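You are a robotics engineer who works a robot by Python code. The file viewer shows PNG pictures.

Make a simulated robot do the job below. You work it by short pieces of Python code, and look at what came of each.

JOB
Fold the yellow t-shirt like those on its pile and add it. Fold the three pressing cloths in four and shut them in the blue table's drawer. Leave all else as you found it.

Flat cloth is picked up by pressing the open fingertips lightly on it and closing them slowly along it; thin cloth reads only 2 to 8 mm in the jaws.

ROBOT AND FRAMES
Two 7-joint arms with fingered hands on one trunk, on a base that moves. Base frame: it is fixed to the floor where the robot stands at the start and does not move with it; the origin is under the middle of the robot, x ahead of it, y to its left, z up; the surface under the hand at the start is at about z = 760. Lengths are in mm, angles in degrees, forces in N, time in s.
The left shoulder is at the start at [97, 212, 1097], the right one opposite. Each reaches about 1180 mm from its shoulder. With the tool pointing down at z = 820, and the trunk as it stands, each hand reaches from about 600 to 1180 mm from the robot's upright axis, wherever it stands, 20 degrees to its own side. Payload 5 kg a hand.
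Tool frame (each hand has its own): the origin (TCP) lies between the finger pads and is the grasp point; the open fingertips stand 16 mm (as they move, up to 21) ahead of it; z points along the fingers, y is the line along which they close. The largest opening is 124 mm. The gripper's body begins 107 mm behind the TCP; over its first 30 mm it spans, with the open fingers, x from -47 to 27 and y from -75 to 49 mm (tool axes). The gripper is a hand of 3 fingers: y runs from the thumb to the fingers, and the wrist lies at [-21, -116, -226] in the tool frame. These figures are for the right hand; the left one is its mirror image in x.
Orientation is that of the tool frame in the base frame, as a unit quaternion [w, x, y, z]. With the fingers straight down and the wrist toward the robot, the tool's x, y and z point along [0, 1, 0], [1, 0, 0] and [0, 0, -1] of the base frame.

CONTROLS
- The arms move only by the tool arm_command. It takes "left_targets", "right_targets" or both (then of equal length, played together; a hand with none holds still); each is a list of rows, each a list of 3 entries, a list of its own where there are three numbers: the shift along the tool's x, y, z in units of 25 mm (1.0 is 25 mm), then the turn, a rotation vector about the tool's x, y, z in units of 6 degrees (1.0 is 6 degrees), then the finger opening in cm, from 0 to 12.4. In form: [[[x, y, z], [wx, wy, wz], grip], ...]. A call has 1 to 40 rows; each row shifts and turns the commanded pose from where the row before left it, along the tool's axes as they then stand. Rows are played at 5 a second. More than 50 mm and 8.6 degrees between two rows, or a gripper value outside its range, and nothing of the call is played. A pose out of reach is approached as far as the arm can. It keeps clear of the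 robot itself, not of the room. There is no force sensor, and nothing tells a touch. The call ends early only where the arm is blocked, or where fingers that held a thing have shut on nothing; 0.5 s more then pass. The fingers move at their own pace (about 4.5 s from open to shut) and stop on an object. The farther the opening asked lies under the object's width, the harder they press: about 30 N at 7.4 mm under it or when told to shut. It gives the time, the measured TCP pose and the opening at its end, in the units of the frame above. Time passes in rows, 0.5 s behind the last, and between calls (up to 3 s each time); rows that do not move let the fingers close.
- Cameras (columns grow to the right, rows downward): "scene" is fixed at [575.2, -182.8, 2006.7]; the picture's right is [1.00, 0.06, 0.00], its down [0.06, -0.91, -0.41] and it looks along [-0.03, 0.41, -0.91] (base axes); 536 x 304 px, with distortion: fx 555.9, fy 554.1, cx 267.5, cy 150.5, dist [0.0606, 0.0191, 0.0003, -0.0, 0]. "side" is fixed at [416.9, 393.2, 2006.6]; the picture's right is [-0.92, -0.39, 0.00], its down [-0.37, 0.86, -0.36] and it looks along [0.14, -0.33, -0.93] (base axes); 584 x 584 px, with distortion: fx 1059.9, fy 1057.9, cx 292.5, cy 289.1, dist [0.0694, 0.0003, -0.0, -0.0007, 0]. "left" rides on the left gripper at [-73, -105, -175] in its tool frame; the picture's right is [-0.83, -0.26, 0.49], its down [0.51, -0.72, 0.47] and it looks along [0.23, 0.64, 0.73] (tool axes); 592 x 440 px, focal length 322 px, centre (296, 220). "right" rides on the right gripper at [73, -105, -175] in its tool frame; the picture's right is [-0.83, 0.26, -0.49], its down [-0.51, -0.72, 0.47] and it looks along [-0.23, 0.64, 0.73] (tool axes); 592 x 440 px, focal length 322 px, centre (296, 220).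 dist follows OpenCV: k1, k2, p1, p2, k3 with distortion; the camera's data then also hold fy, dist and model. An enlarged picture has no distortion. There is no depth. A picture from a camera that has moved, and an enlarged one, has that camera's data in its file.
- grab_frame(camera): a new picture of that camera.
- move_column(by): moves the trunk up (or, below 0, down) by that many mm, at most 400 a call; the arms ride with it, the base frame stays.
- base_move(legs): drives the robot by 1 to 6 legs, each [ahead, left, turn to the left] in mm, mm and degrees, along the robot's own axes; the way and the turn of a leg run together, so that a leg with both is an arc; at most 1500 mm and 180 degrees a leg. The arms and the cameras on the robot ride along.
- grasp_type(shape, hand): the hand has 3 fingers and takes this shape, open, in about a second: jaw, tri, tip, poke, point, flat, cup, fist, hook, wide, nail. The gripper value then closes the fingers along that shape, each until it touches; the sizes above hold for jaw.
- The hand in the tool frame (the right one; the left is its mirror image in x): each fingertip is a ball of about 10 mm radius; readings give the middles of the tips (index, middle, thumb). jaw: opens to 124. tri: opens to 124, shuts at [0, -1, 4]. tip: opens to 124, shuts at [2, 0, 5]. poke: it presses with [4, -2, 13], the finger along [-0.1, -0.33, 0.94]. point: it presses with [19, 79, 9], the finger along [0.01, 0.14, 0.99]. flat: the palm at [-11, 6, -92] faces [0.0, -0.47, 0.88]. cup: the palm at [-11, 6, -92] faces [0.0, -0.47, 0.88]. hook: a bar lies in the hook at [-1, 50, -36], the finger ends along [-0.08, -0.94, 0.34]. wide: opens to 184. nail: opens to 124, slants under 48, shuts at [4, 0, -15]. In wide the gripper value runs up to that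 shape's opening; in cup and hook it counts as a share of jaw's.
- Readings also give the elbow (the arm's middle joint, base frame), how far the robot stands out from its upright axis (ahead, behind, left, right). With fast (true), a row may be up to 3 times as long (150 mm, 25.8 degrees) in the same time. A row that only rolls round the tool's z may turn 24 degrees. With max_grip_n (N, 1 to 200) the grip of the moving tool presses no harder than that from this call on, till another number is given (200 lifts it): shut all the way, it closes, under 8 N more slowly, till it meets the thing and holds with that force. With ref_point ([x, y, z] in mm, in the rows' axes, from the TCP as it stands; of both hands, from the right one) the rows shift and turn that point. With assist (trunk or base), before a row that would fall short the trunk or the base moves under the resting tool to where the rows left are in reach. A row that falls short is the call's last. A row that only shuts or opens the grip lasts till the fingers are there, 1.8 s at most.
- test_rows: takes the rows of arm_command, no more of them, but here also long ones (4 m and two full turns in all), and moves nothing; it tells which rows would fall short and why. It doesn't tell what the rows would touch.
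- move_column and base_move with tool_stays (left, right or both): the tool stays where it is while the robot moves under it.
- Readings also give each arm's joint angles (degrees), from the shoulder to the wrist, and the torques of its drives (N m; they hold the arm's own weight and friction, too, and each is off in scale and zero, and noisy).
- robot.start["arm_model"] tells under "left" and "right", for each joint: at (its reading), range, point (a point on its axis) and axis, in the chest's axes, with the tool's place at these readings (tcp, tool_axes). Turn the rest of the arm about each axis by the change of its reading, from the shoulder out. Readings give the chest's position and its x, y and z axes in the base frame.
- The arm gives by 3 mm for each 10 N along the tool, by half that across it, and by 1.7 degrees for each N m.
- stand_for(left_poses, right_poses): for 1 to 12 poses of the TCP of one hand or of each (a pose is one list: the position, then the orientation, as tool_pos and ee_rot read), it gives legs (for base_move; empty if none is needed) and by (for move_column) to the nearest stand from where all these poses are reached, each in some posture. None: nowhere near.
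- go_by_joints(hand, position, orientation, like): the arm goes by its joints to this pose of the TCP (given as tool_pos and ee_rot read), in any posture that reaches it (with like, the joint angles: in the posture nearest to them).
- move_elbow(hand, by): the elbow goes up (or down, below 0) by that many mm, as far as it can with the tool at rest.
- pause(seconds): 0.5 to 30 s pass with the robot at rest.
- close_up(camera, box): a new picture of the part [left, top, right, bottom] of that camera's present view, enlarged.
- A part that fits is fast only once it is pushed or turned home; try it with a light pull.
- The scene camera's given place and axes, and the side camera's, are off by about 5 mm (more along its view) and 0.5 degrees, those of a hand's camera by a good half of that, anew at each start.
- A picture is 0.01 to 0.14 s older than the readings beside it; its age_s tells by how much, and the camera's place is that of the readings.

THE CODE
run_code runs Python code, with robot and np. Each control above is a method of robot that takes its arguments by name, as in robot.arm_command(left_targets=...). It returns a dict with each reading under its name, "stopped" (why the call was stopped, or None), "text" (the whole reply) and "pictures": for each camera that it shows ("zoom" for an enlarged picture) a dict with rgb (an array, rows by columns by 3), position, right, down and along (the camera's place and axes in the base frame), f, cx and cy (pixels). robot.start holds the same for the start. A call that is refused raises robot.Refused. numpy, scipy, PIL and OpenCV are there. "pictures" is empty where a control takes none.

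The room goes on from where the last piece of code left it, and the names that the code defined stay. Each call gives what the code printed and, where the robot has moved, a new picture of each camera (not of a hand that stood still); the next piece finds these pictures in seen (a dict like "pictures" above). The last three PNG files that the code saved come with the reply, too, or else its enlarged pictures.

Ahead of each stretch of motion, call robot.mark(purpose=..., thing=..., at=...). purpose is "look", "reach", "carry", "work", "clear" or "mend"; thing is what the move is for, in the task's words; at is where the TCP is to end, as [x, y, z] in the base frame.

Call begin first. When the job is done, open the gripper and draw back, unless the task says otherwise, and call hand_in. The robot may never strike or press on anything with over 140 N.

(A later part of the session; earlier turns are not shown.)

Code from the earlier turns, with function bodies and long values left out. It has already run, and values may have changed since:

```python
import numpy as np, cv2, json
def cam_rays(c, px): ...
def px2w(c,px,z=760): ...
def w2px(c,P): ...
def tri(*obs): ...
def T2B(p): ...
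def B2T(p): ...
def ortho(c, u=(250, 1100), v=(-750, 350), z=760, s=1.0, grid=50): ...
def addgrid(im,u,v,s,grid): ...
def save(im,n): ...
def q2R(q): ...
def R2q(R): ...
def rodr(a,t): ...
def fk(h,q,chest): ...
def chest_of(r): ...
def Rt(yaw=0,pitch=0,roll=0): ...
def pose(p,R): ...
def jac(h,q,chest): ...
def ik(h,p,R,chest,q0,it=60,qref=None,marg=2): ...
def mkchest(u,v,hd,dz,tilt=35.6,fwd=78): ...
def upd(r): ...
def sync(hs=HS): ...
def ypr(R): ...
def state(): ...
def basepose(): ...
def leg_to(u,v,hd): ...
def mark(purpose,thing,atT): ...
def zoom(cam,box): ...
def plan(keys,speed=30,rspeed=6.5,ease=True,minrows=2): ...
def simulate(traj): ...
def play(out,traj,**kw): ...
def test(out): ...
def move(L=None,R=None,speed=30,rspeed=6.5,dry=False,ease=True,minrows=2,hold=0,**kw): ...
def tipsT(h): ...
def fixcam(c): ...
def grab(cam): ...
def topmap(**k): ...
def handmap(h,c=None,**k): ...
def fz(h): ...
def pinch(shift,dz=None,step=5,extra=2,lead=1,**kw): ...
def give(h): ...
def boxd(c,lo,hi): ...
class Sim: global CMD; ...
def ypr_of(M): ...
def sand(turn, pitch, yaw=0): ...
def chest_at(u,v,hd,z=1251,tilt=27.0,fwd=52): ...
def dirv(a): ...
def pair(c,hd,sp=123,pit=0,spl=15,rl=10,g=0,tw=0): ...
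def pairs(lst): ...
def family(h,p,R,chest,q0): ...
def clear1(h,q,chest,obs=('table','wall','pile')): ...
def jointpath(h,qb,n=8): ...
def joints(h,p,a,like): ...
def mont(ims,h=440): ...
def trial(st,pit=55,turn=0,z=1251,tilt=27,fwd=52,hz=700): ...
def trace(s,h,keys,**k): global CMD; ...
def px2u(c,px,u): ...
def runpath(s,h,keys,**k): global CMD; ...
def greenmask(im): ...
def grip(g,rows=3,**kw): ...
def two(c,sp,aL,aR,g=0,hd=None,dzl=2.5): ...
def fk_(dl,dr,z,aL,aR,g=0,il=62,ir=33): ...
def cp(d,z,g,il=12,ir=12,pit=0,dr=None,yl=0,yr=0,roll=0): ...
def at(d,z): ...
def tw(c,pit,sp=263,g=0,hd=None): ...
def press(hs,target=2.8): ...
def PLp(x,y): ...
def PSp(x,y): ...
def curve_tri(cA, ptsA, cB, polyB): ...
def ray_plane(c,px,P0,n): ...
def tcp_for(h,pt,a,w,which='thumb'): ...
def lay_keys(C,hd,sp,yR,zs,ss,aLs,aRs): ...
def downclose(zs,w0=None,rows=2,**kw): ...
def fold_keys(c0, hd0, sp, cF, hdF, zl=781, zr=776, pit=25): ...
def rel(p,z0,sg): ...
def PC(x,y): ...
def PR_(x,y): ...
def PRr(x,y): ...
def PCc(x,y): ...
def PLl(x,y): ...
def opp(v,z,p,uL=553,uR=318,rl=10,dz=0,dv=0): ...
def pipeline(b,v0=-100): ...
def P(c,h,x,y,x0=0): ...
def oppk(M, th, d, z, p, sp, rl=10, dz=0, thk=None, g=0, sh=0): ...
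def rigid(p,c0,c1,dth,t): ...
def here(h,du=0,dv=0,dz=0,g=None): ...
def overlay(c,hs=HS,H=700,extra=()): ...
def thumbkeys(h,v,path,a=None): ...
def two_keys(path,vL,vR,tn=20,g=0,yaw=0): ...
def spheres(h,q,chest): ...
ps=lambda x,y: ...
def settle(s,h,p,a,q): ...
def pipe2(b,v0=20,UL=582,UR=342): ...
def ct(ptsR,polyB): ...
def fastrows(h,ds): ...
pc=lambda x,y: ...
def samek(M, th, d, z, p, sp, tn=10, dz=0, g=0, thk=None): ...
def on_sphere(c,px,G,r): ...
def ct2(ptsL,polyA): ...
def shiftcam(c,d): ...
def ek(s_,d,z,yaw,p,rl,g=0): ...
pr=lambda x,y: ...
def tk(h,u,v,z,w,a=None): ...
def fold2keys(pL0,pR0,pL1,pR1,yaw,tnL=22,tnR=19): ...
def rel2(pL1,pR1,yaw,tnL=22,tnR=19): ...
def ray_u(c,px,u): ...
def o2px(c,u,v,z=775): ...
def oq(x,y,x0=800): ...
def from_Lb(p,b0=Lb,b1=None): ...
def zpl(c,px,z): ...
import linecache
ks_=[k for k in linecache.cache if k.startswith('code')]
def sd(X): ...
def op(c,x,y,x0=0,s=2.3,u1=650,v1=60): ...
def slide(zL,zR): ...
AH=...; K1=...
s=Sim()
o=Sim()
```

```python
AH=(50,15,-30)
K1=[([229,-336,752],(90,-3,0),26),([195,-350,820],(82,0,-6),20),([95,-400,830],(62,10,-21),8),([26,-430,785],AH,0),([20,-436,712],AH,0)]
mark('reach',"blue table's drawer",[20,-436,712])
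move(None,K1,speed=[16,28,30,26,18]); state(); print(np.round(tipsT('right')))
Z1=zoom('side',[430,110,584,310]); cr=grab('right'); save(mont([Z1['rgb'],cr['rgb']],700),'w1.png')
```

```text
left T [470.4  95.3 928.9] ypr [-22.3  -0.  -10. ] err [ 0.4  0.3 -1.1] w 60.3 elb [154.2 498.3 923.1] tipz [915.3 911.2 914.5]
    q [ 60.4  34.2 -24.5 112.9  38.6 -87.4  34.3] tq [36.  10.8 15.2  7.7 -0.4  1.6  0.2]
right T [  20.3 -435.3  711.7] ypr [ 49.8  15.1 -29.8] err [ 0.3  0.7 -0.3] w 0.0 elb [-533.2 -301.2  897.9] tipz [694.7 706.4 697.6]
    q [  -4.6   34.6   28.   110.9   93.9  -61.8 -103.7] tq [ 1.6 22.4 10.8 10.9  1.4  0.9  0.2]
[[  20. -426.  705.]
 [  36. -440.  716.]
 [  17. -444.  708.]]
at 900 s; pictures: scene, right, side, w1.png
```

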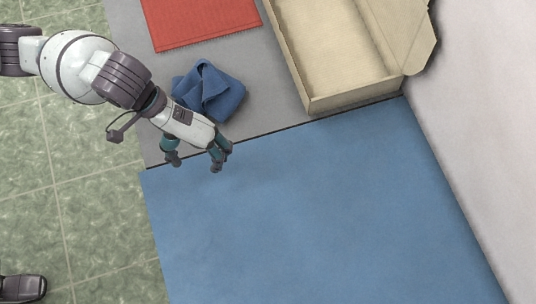

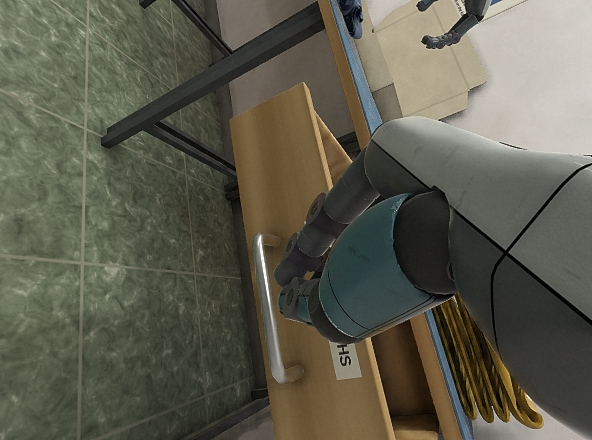

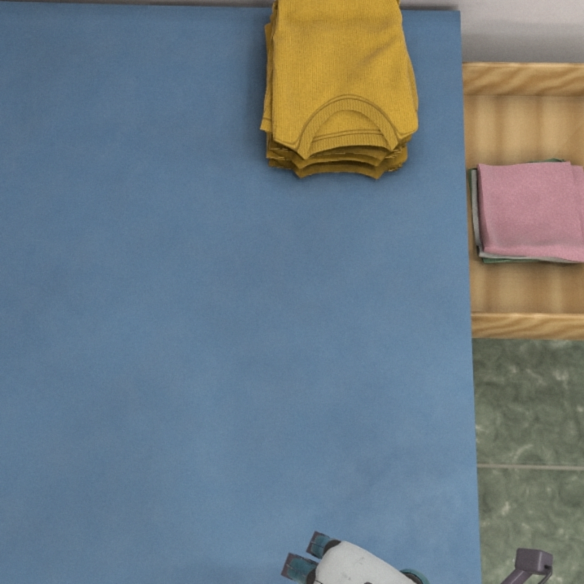

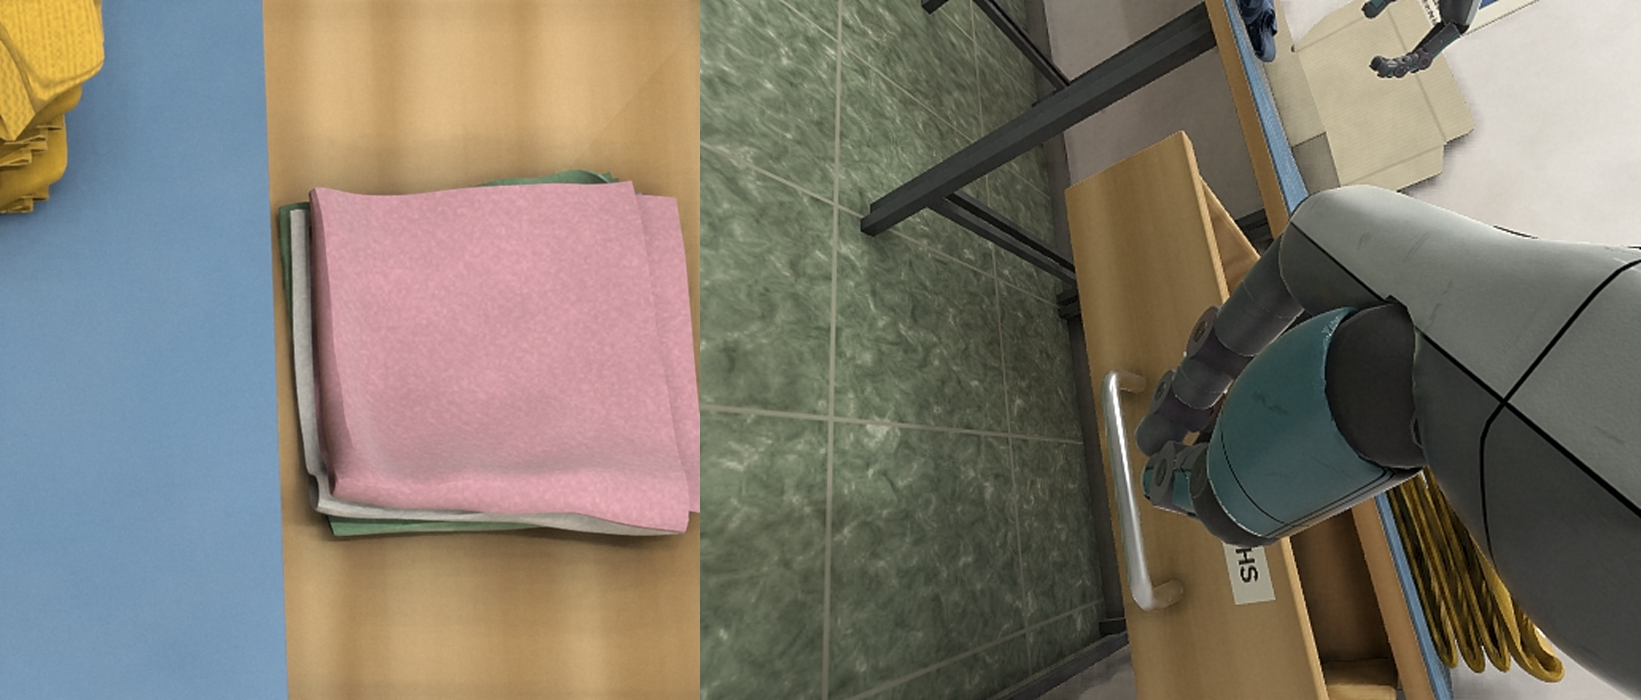

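```python
mark('work',"blue table's drawer",[297,-436,705])
move(None,[([50,-436,705],AH,0),([120,-436,705],AH,0)],speed=[9,16]); state()
Z1=zoom('side',[430,60,584,340]); save(mont([Z1['rgb'],grab('right')['rgb']],700),'w1.png')
```

```text
left T [469.3  95.6 930. ] ypr [-22.3   0.1 -10. ] err [-0.7  0.6  0. ] w 60.3 elb [154.2 498.3 923.1] tipz [916.5 912.4 915.5]
    q [ 60.4  34.2 -24.5 112.9  38.5 -87.4  34.3] tq [35.2 10.9 14.6  8.2 -0.3  1.5  0.2]
right T [ 116.1 -433.8  704.9] ypr [ 50.2  15.1 -30. ] err [-3.9  2.2 -0.1] w 0.0 elb [-454.8 -336.6  876. ] tipz [687.9 700.  690.3]
    q [  8.2  37.1  17.2 105.3  88.7 -59.5 -98.5] tq [17.7 25.  12.9 11.8  1.4  3.8 -0. ]
at 902 s; pictures: scene, right, side, w1.png
```

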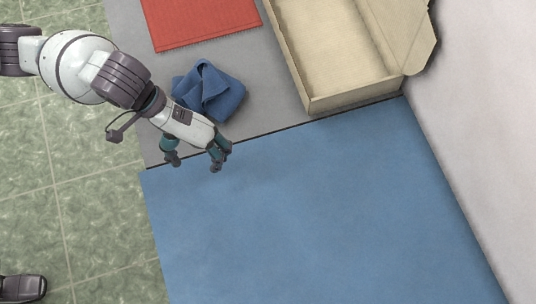

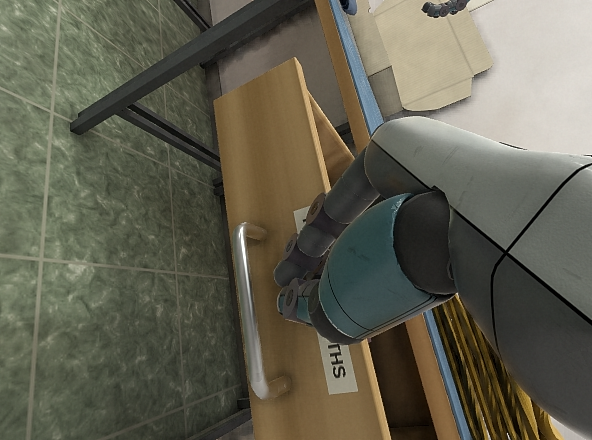

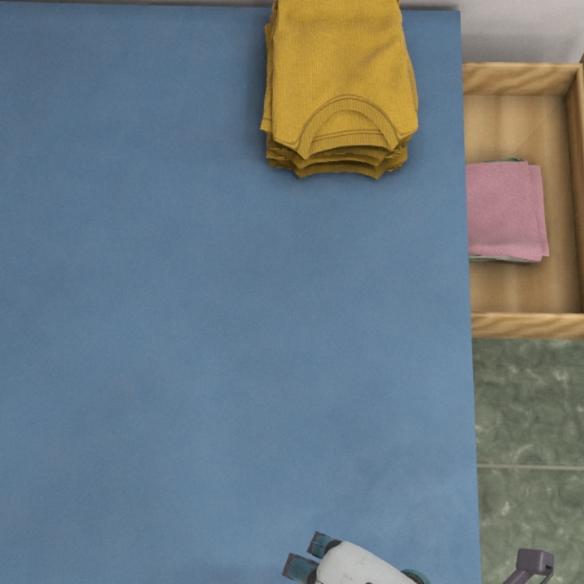

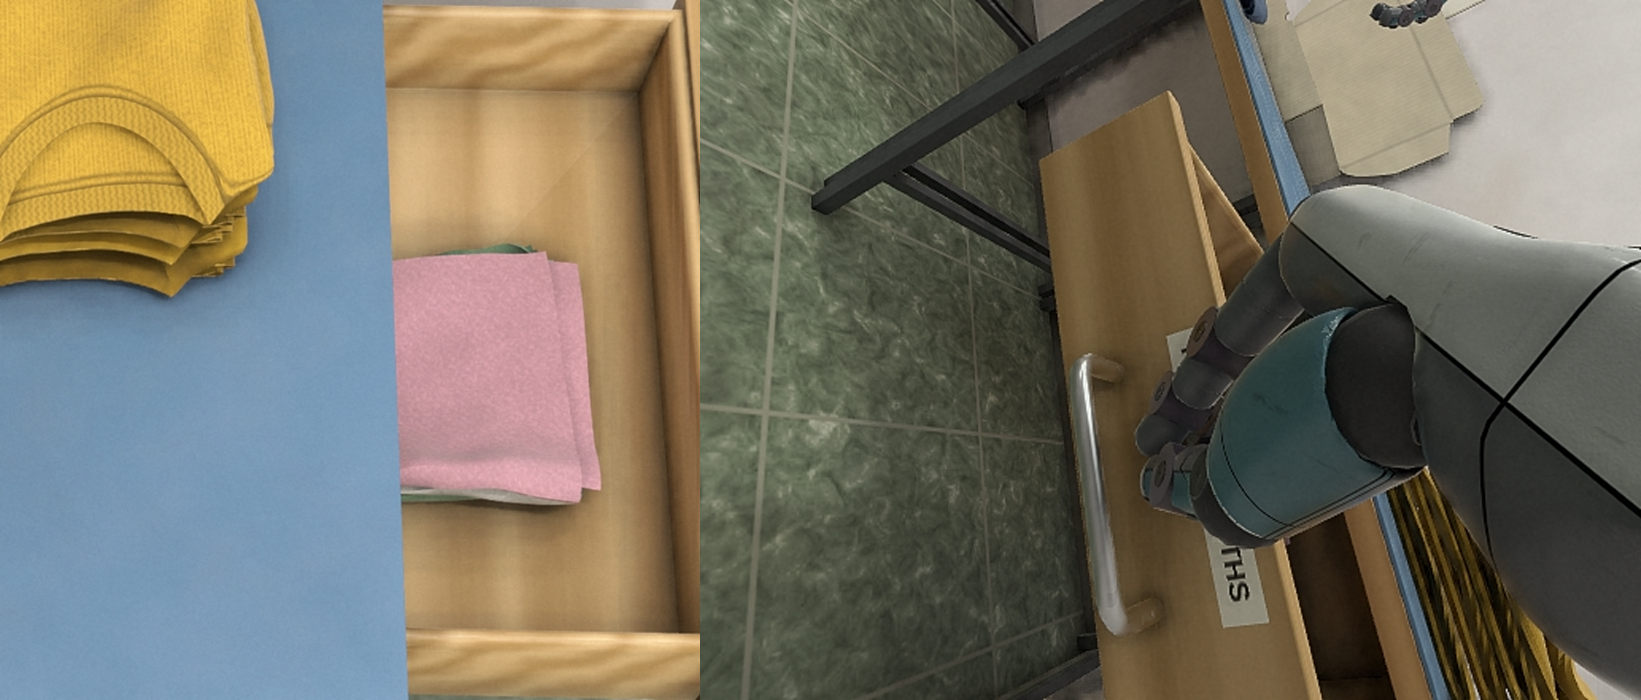

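```python
move(None,[([293,-436,705],AH,0)],speed=17); state(); print(np.round(tipsT('right')))
Z1=fixcam(zoom('side',[420,50,540,350])); 
save(np.hstack([ortho(Z1,(270,370),(-660,-440),728,4,10),ortho(Z1,(270,370),(-440,-220),728,4,10)]),'w1.png'); save(mont([Z1['rgb'],grab('right')['rgb']],700),'w2.png')
```

```text
left T [469.2  95.7 929.9] ypr [-22.3   0.1 -10. ] err [-0.8  0.7 -0.1] w 60.3 elb [154.2 498.3 923.1] tipz [916.4 912.3 915.4]
    q [ 60.3  34.2 -24.6 112.9  38.5 -87.3  34.3] tq [35.3 11.2 14.7  7.7 -0.2  1.5  0.2]
right T [ 289.2 -433.6  704.4] ypr [ 50.3  15.1 -30.1] err [-3.8  2.4 -0.6] w 0.0 elb [-290.9 -361.1  855.1] tipz [686.8 699.6 689.8]
    q [ 32.7  34.7   1.2  90.1  80.6 -59.1 -94. ] tq [33.8 22.2 13.2 12.5  1.1  4.5 -0.1]
[[ 289. -425.  697.]
 [ 301. -441.  710.]
 [ 286. -442.  700.]]
at 905 s; pictures: scene, right, side, w1.png, w2.png
```

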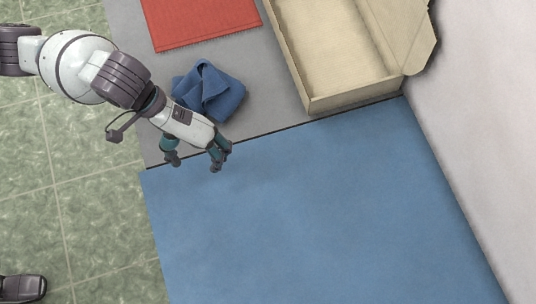

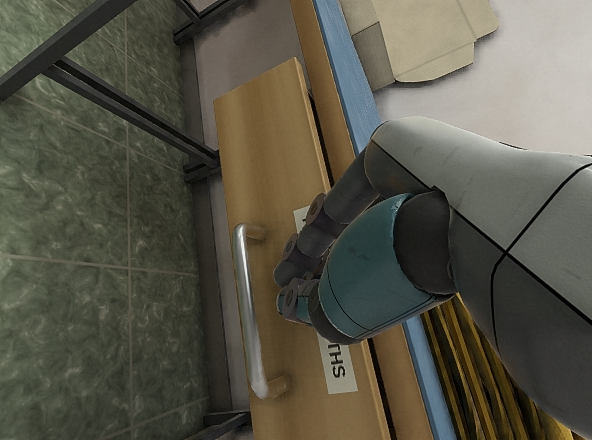

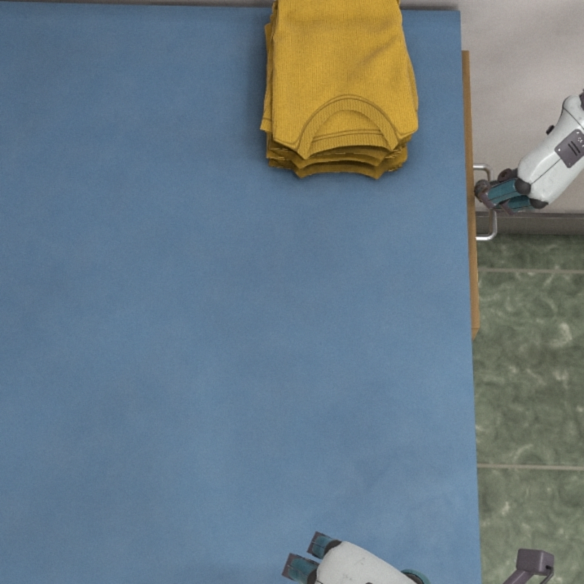

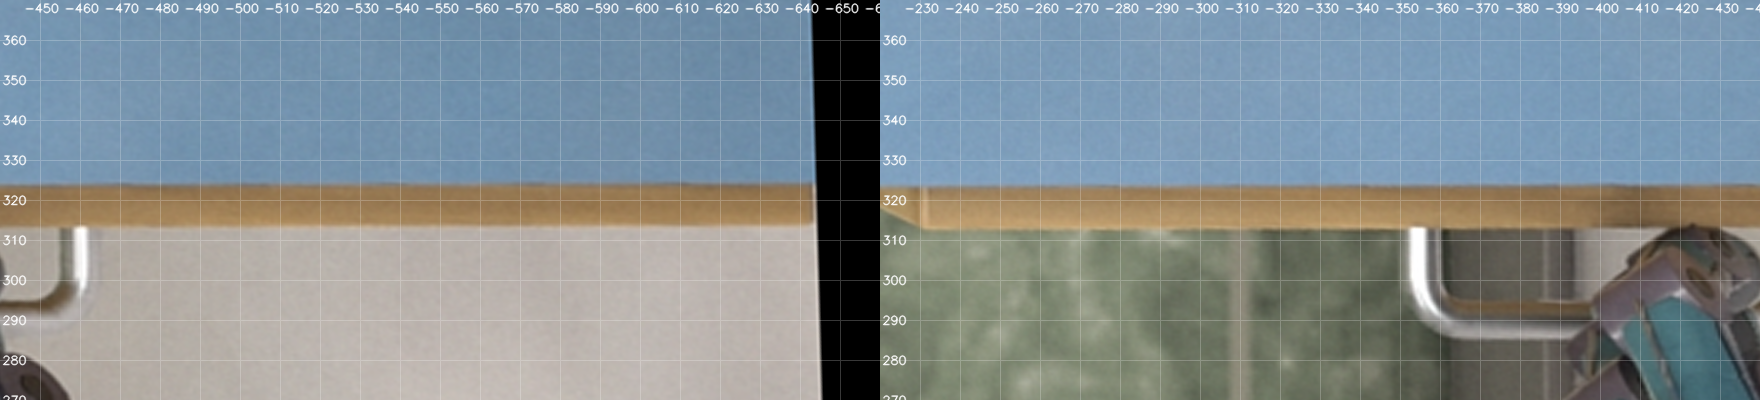

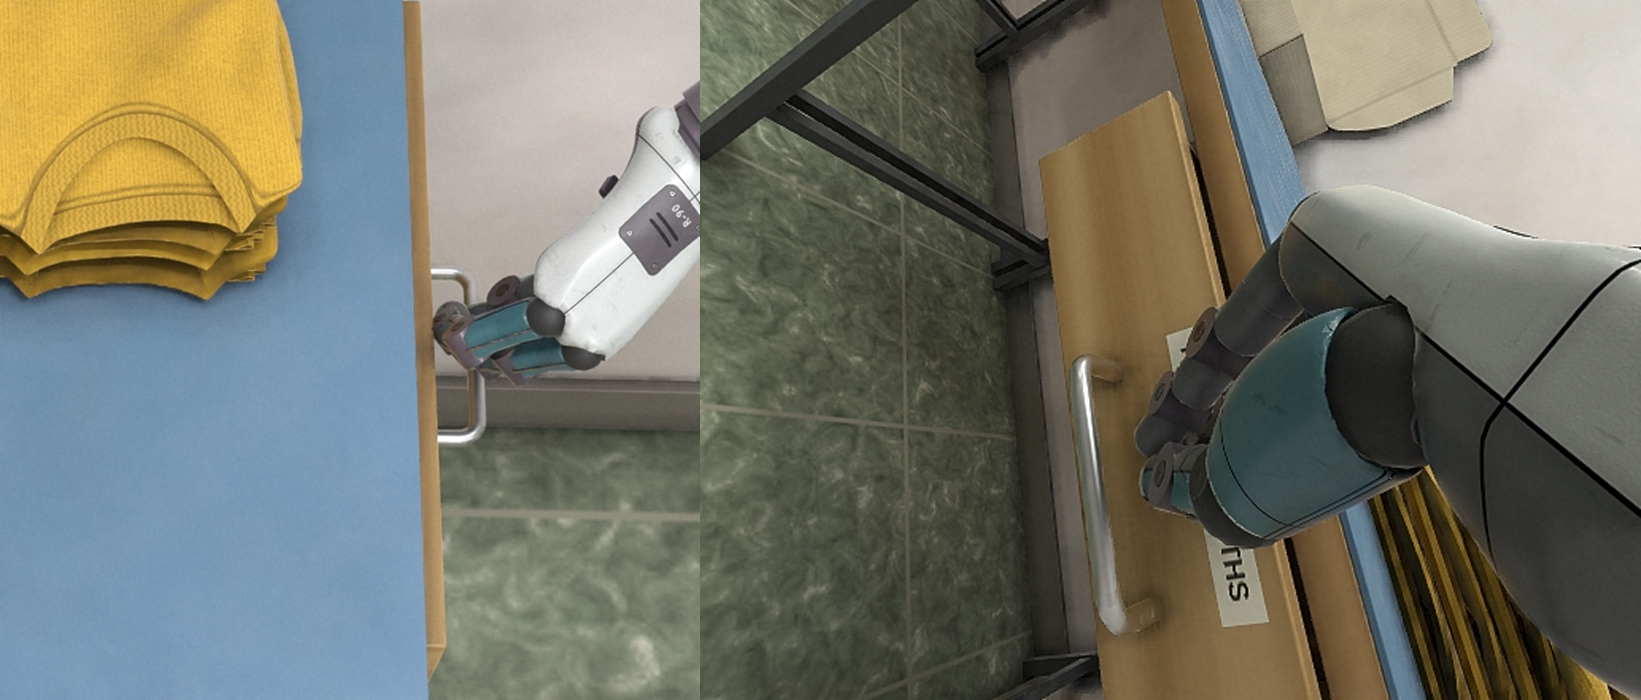

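```python
S0=fixcam(robot.start['pictures']['side']); S1=fixcam(grab('side'))
save(np.hstack([ortho(S0,(250,360),(-520,-340),665,5,10),ortho(S1,(250,360),(-520,-340),665,5,10)]),'w1.png')
```

```text
at 905 s; pictures: w1.png
```

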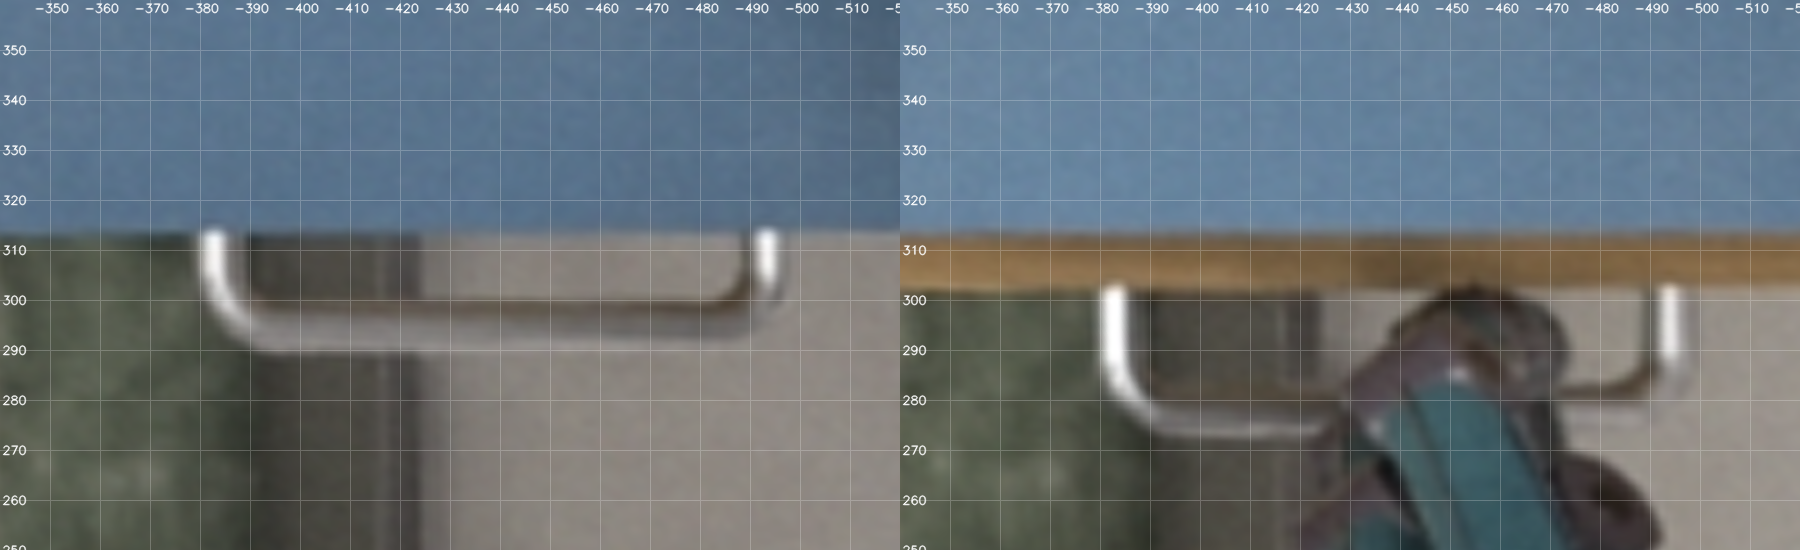

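```python
mark('work',"blue table's drawer",[309,-436,704])
move(None,[([312.5,-436,704],AH,0)],speed=6); state(); print(np.round(tipsT('right')))
S1=fixcam(grab('side'))
save(np.hstack([ortho(S0,(250,360),(-520,-340),665,5,10),ortho(S1,(250,360),(-520,-340),665,5,10)]),'w1.png')
```

```text
left T [468.5  95.7 930.3] ypr [-22.3   0.1 -10. ] err [-1.5  0.7  0.3] w 60.3 elb [154.2 498.3 923.1] tipz [916.8 912.7 915.8]
    q [ 60.2  34.2 -24.6 112.9  38.5 -87.3  34.3] tq [35.5 11.  14.9  8.  -0.3  1.5  0.2]
right T [ 306.7 -433.5  704.1] ypr [ 50.3  15.3 -30.3] err [-5.8  2.5  0.1] w 0.0 elb [-273.9 -361.3  855.2] tipz [686.5 699.8 689.9]
    q [ 35.1  33.9  -0.1  88.   80.2 -59.1 -94.4] tq [35.5 21.1 13.2 13.   1.   5.5 -0.2]
[[ 306. -425.  697.]
 [ 318. -442.  710.]
 [ 304. -442.  700.]]
at 906 s; pictures: scene, right, side, w1.png
```

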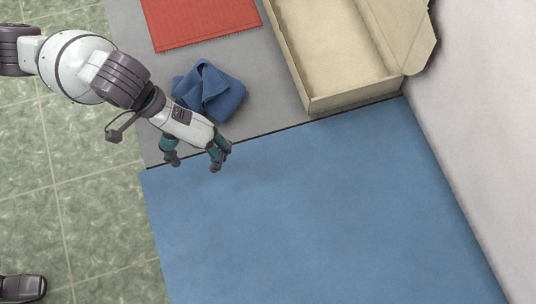

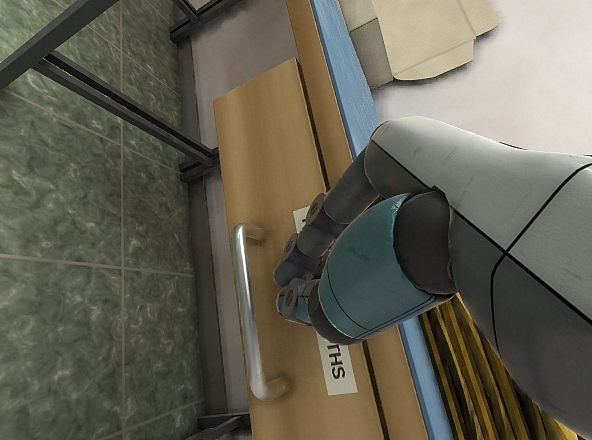

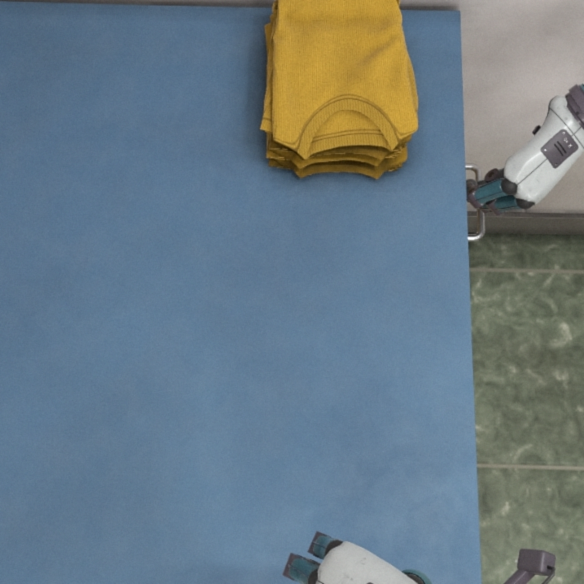

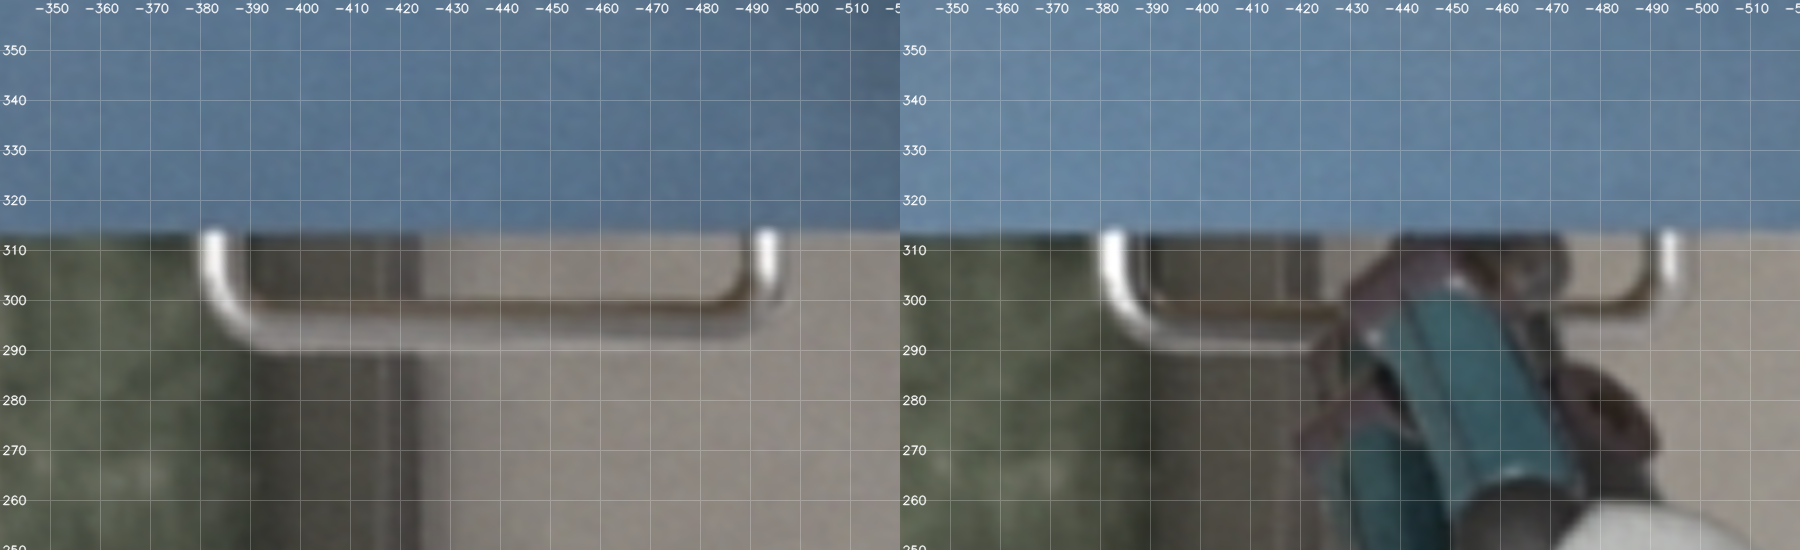

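```python
mark('clear',"blue table's drawer",[170,-340,880])
K=[([262,-434,728],AH,0),([205,-395,810],(42,12,-20),40),([170,-340,880],(30,8,-8),70)]
s=Sim(); s.move(None,K,'back',speed=[16,22,22])
move(None,K,speed=[16,20,18],hold=3); state()
S=grab('side');A=grab('scene')
save(mont([robot.start['pictures']['side']['rgb'],S['rgb'],zoom('side',[240,0,440,200])['rgb']],600),'f1.png')
save(mont([robot.start['pictures']['scene']['rgb'],A['rgb']],500),'f2.png')
S1=fixcam(S); save(np.hstack([ortho(S0,(250,360),(-520,-340),665,5,10),ortho(S1,(250,360),(-520,-340),665,5,10)]),'f3.png')
```

```text
back 15 rows | r-table:32(hand,0), r-dfront:43(cam,0)
     right err 0.1 lim (np.float64(19.0), 4) q [ 25.  43.   9. 125.  65. -75. -28.] elb [-361. -403.  898.]
left T [470.   95.4 929. ] ypr [-22.3  -0.  -10. ] err [-0.   0.4 -1. ] w 60.3 elb [154.2 498.3 923.1] tipz [915.4 911.3 914.6]
    q [ 60.3  34.2 -24.5 112.9  38.5 -87.3  34.3] tq [35.7 10.8 14.6  7.9 -0.4  1.5  0.2]
right T [ 170.8 -339.6  879.5] ypr [29.8  7.9 -7.8] err [ 0.8  0.4 -0.5] w 69.6 elb [-357.4 -400.2  894. ] tipz [869.2 872.2 859.6]
    q [ 25.   42.8   8.9 125.5  64.2 -75.5 -28. ] tq [17.  23.3 11.1  8.1  0.7  1.8  0.1]
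at 910 s; pictures: scene, right, side, f1.png, f2.png, f3.png
```

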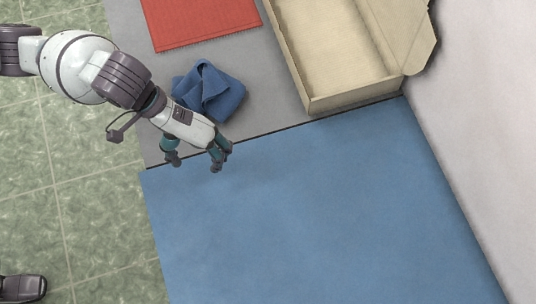

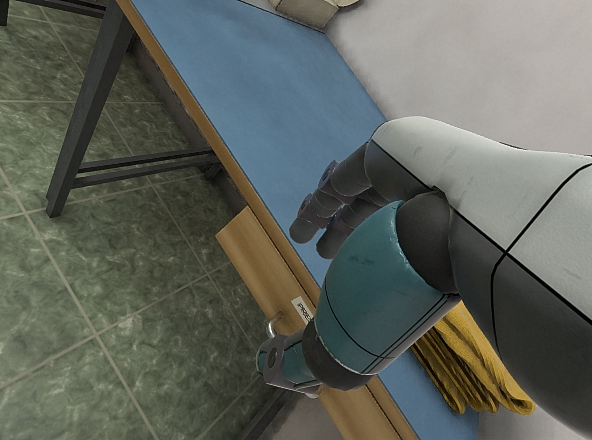

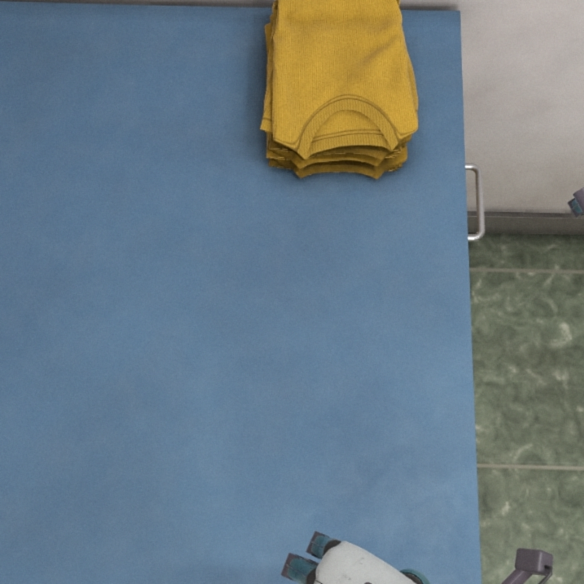

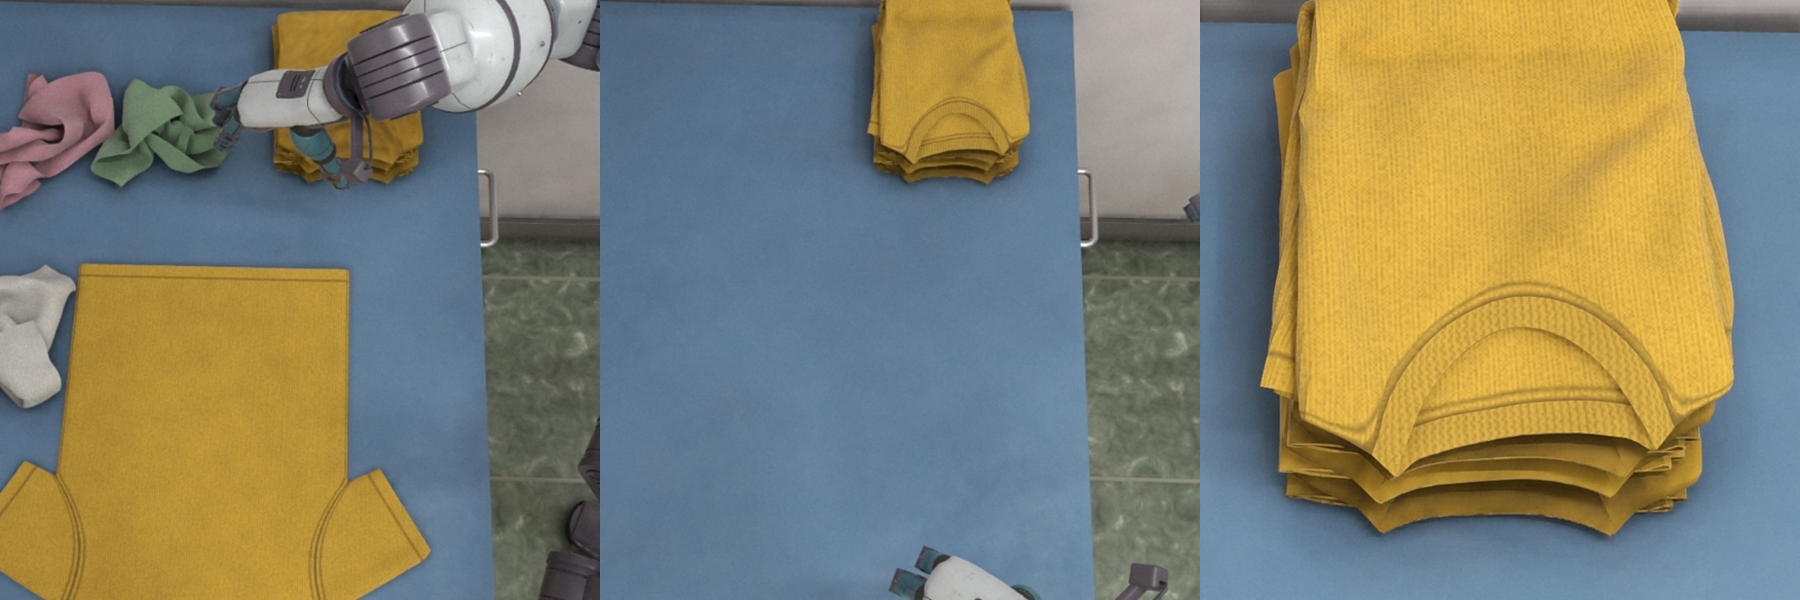

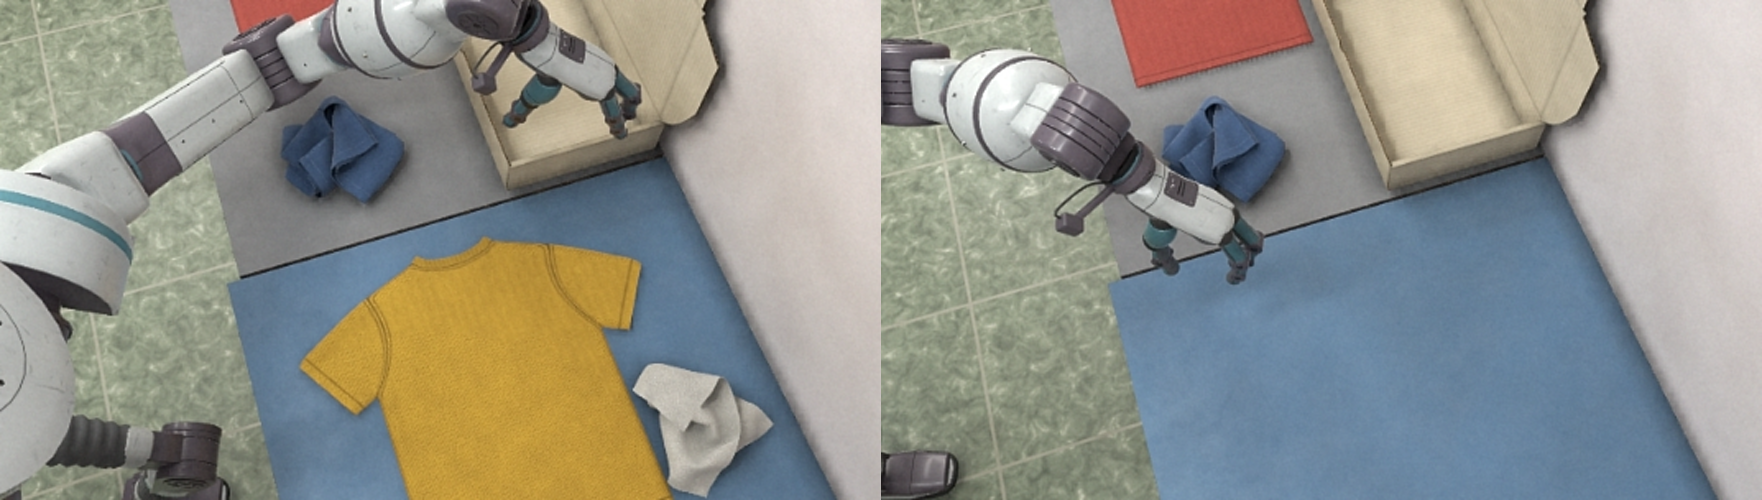

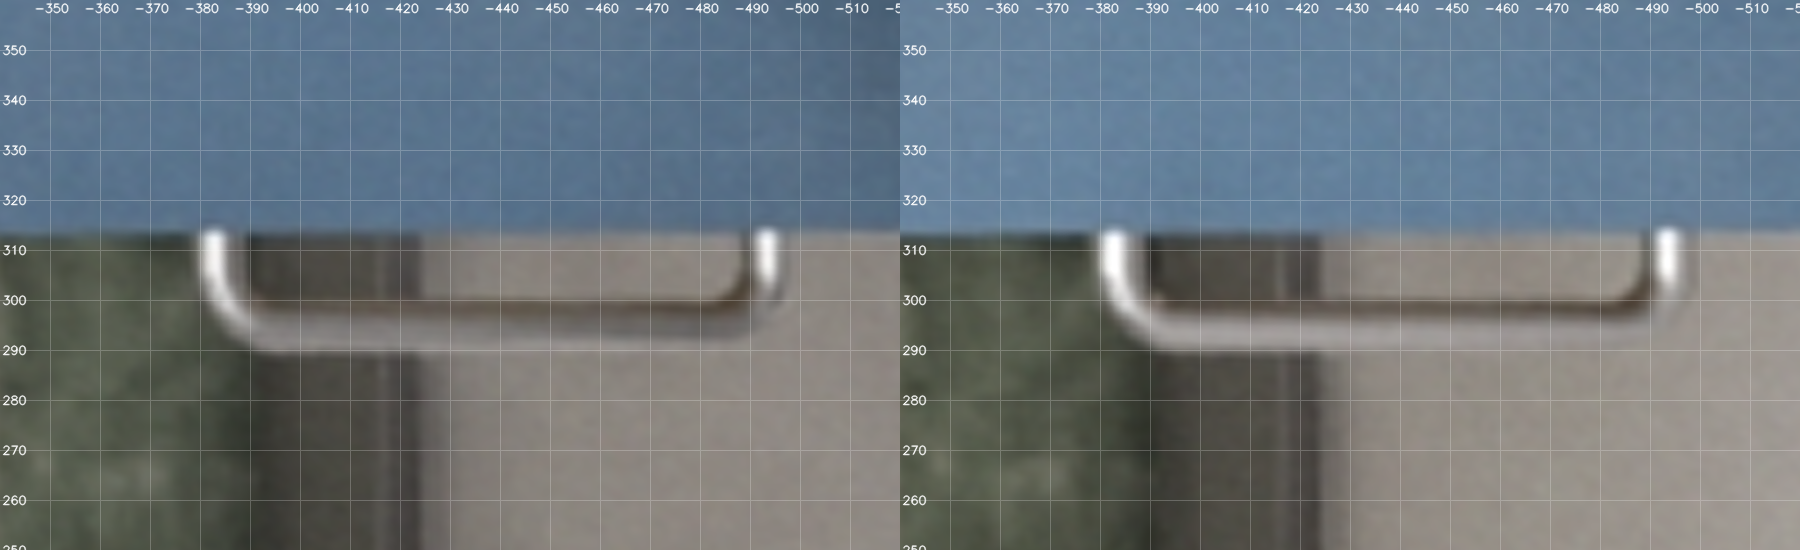

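Request:
hand_in()

```text
Handed in.
```

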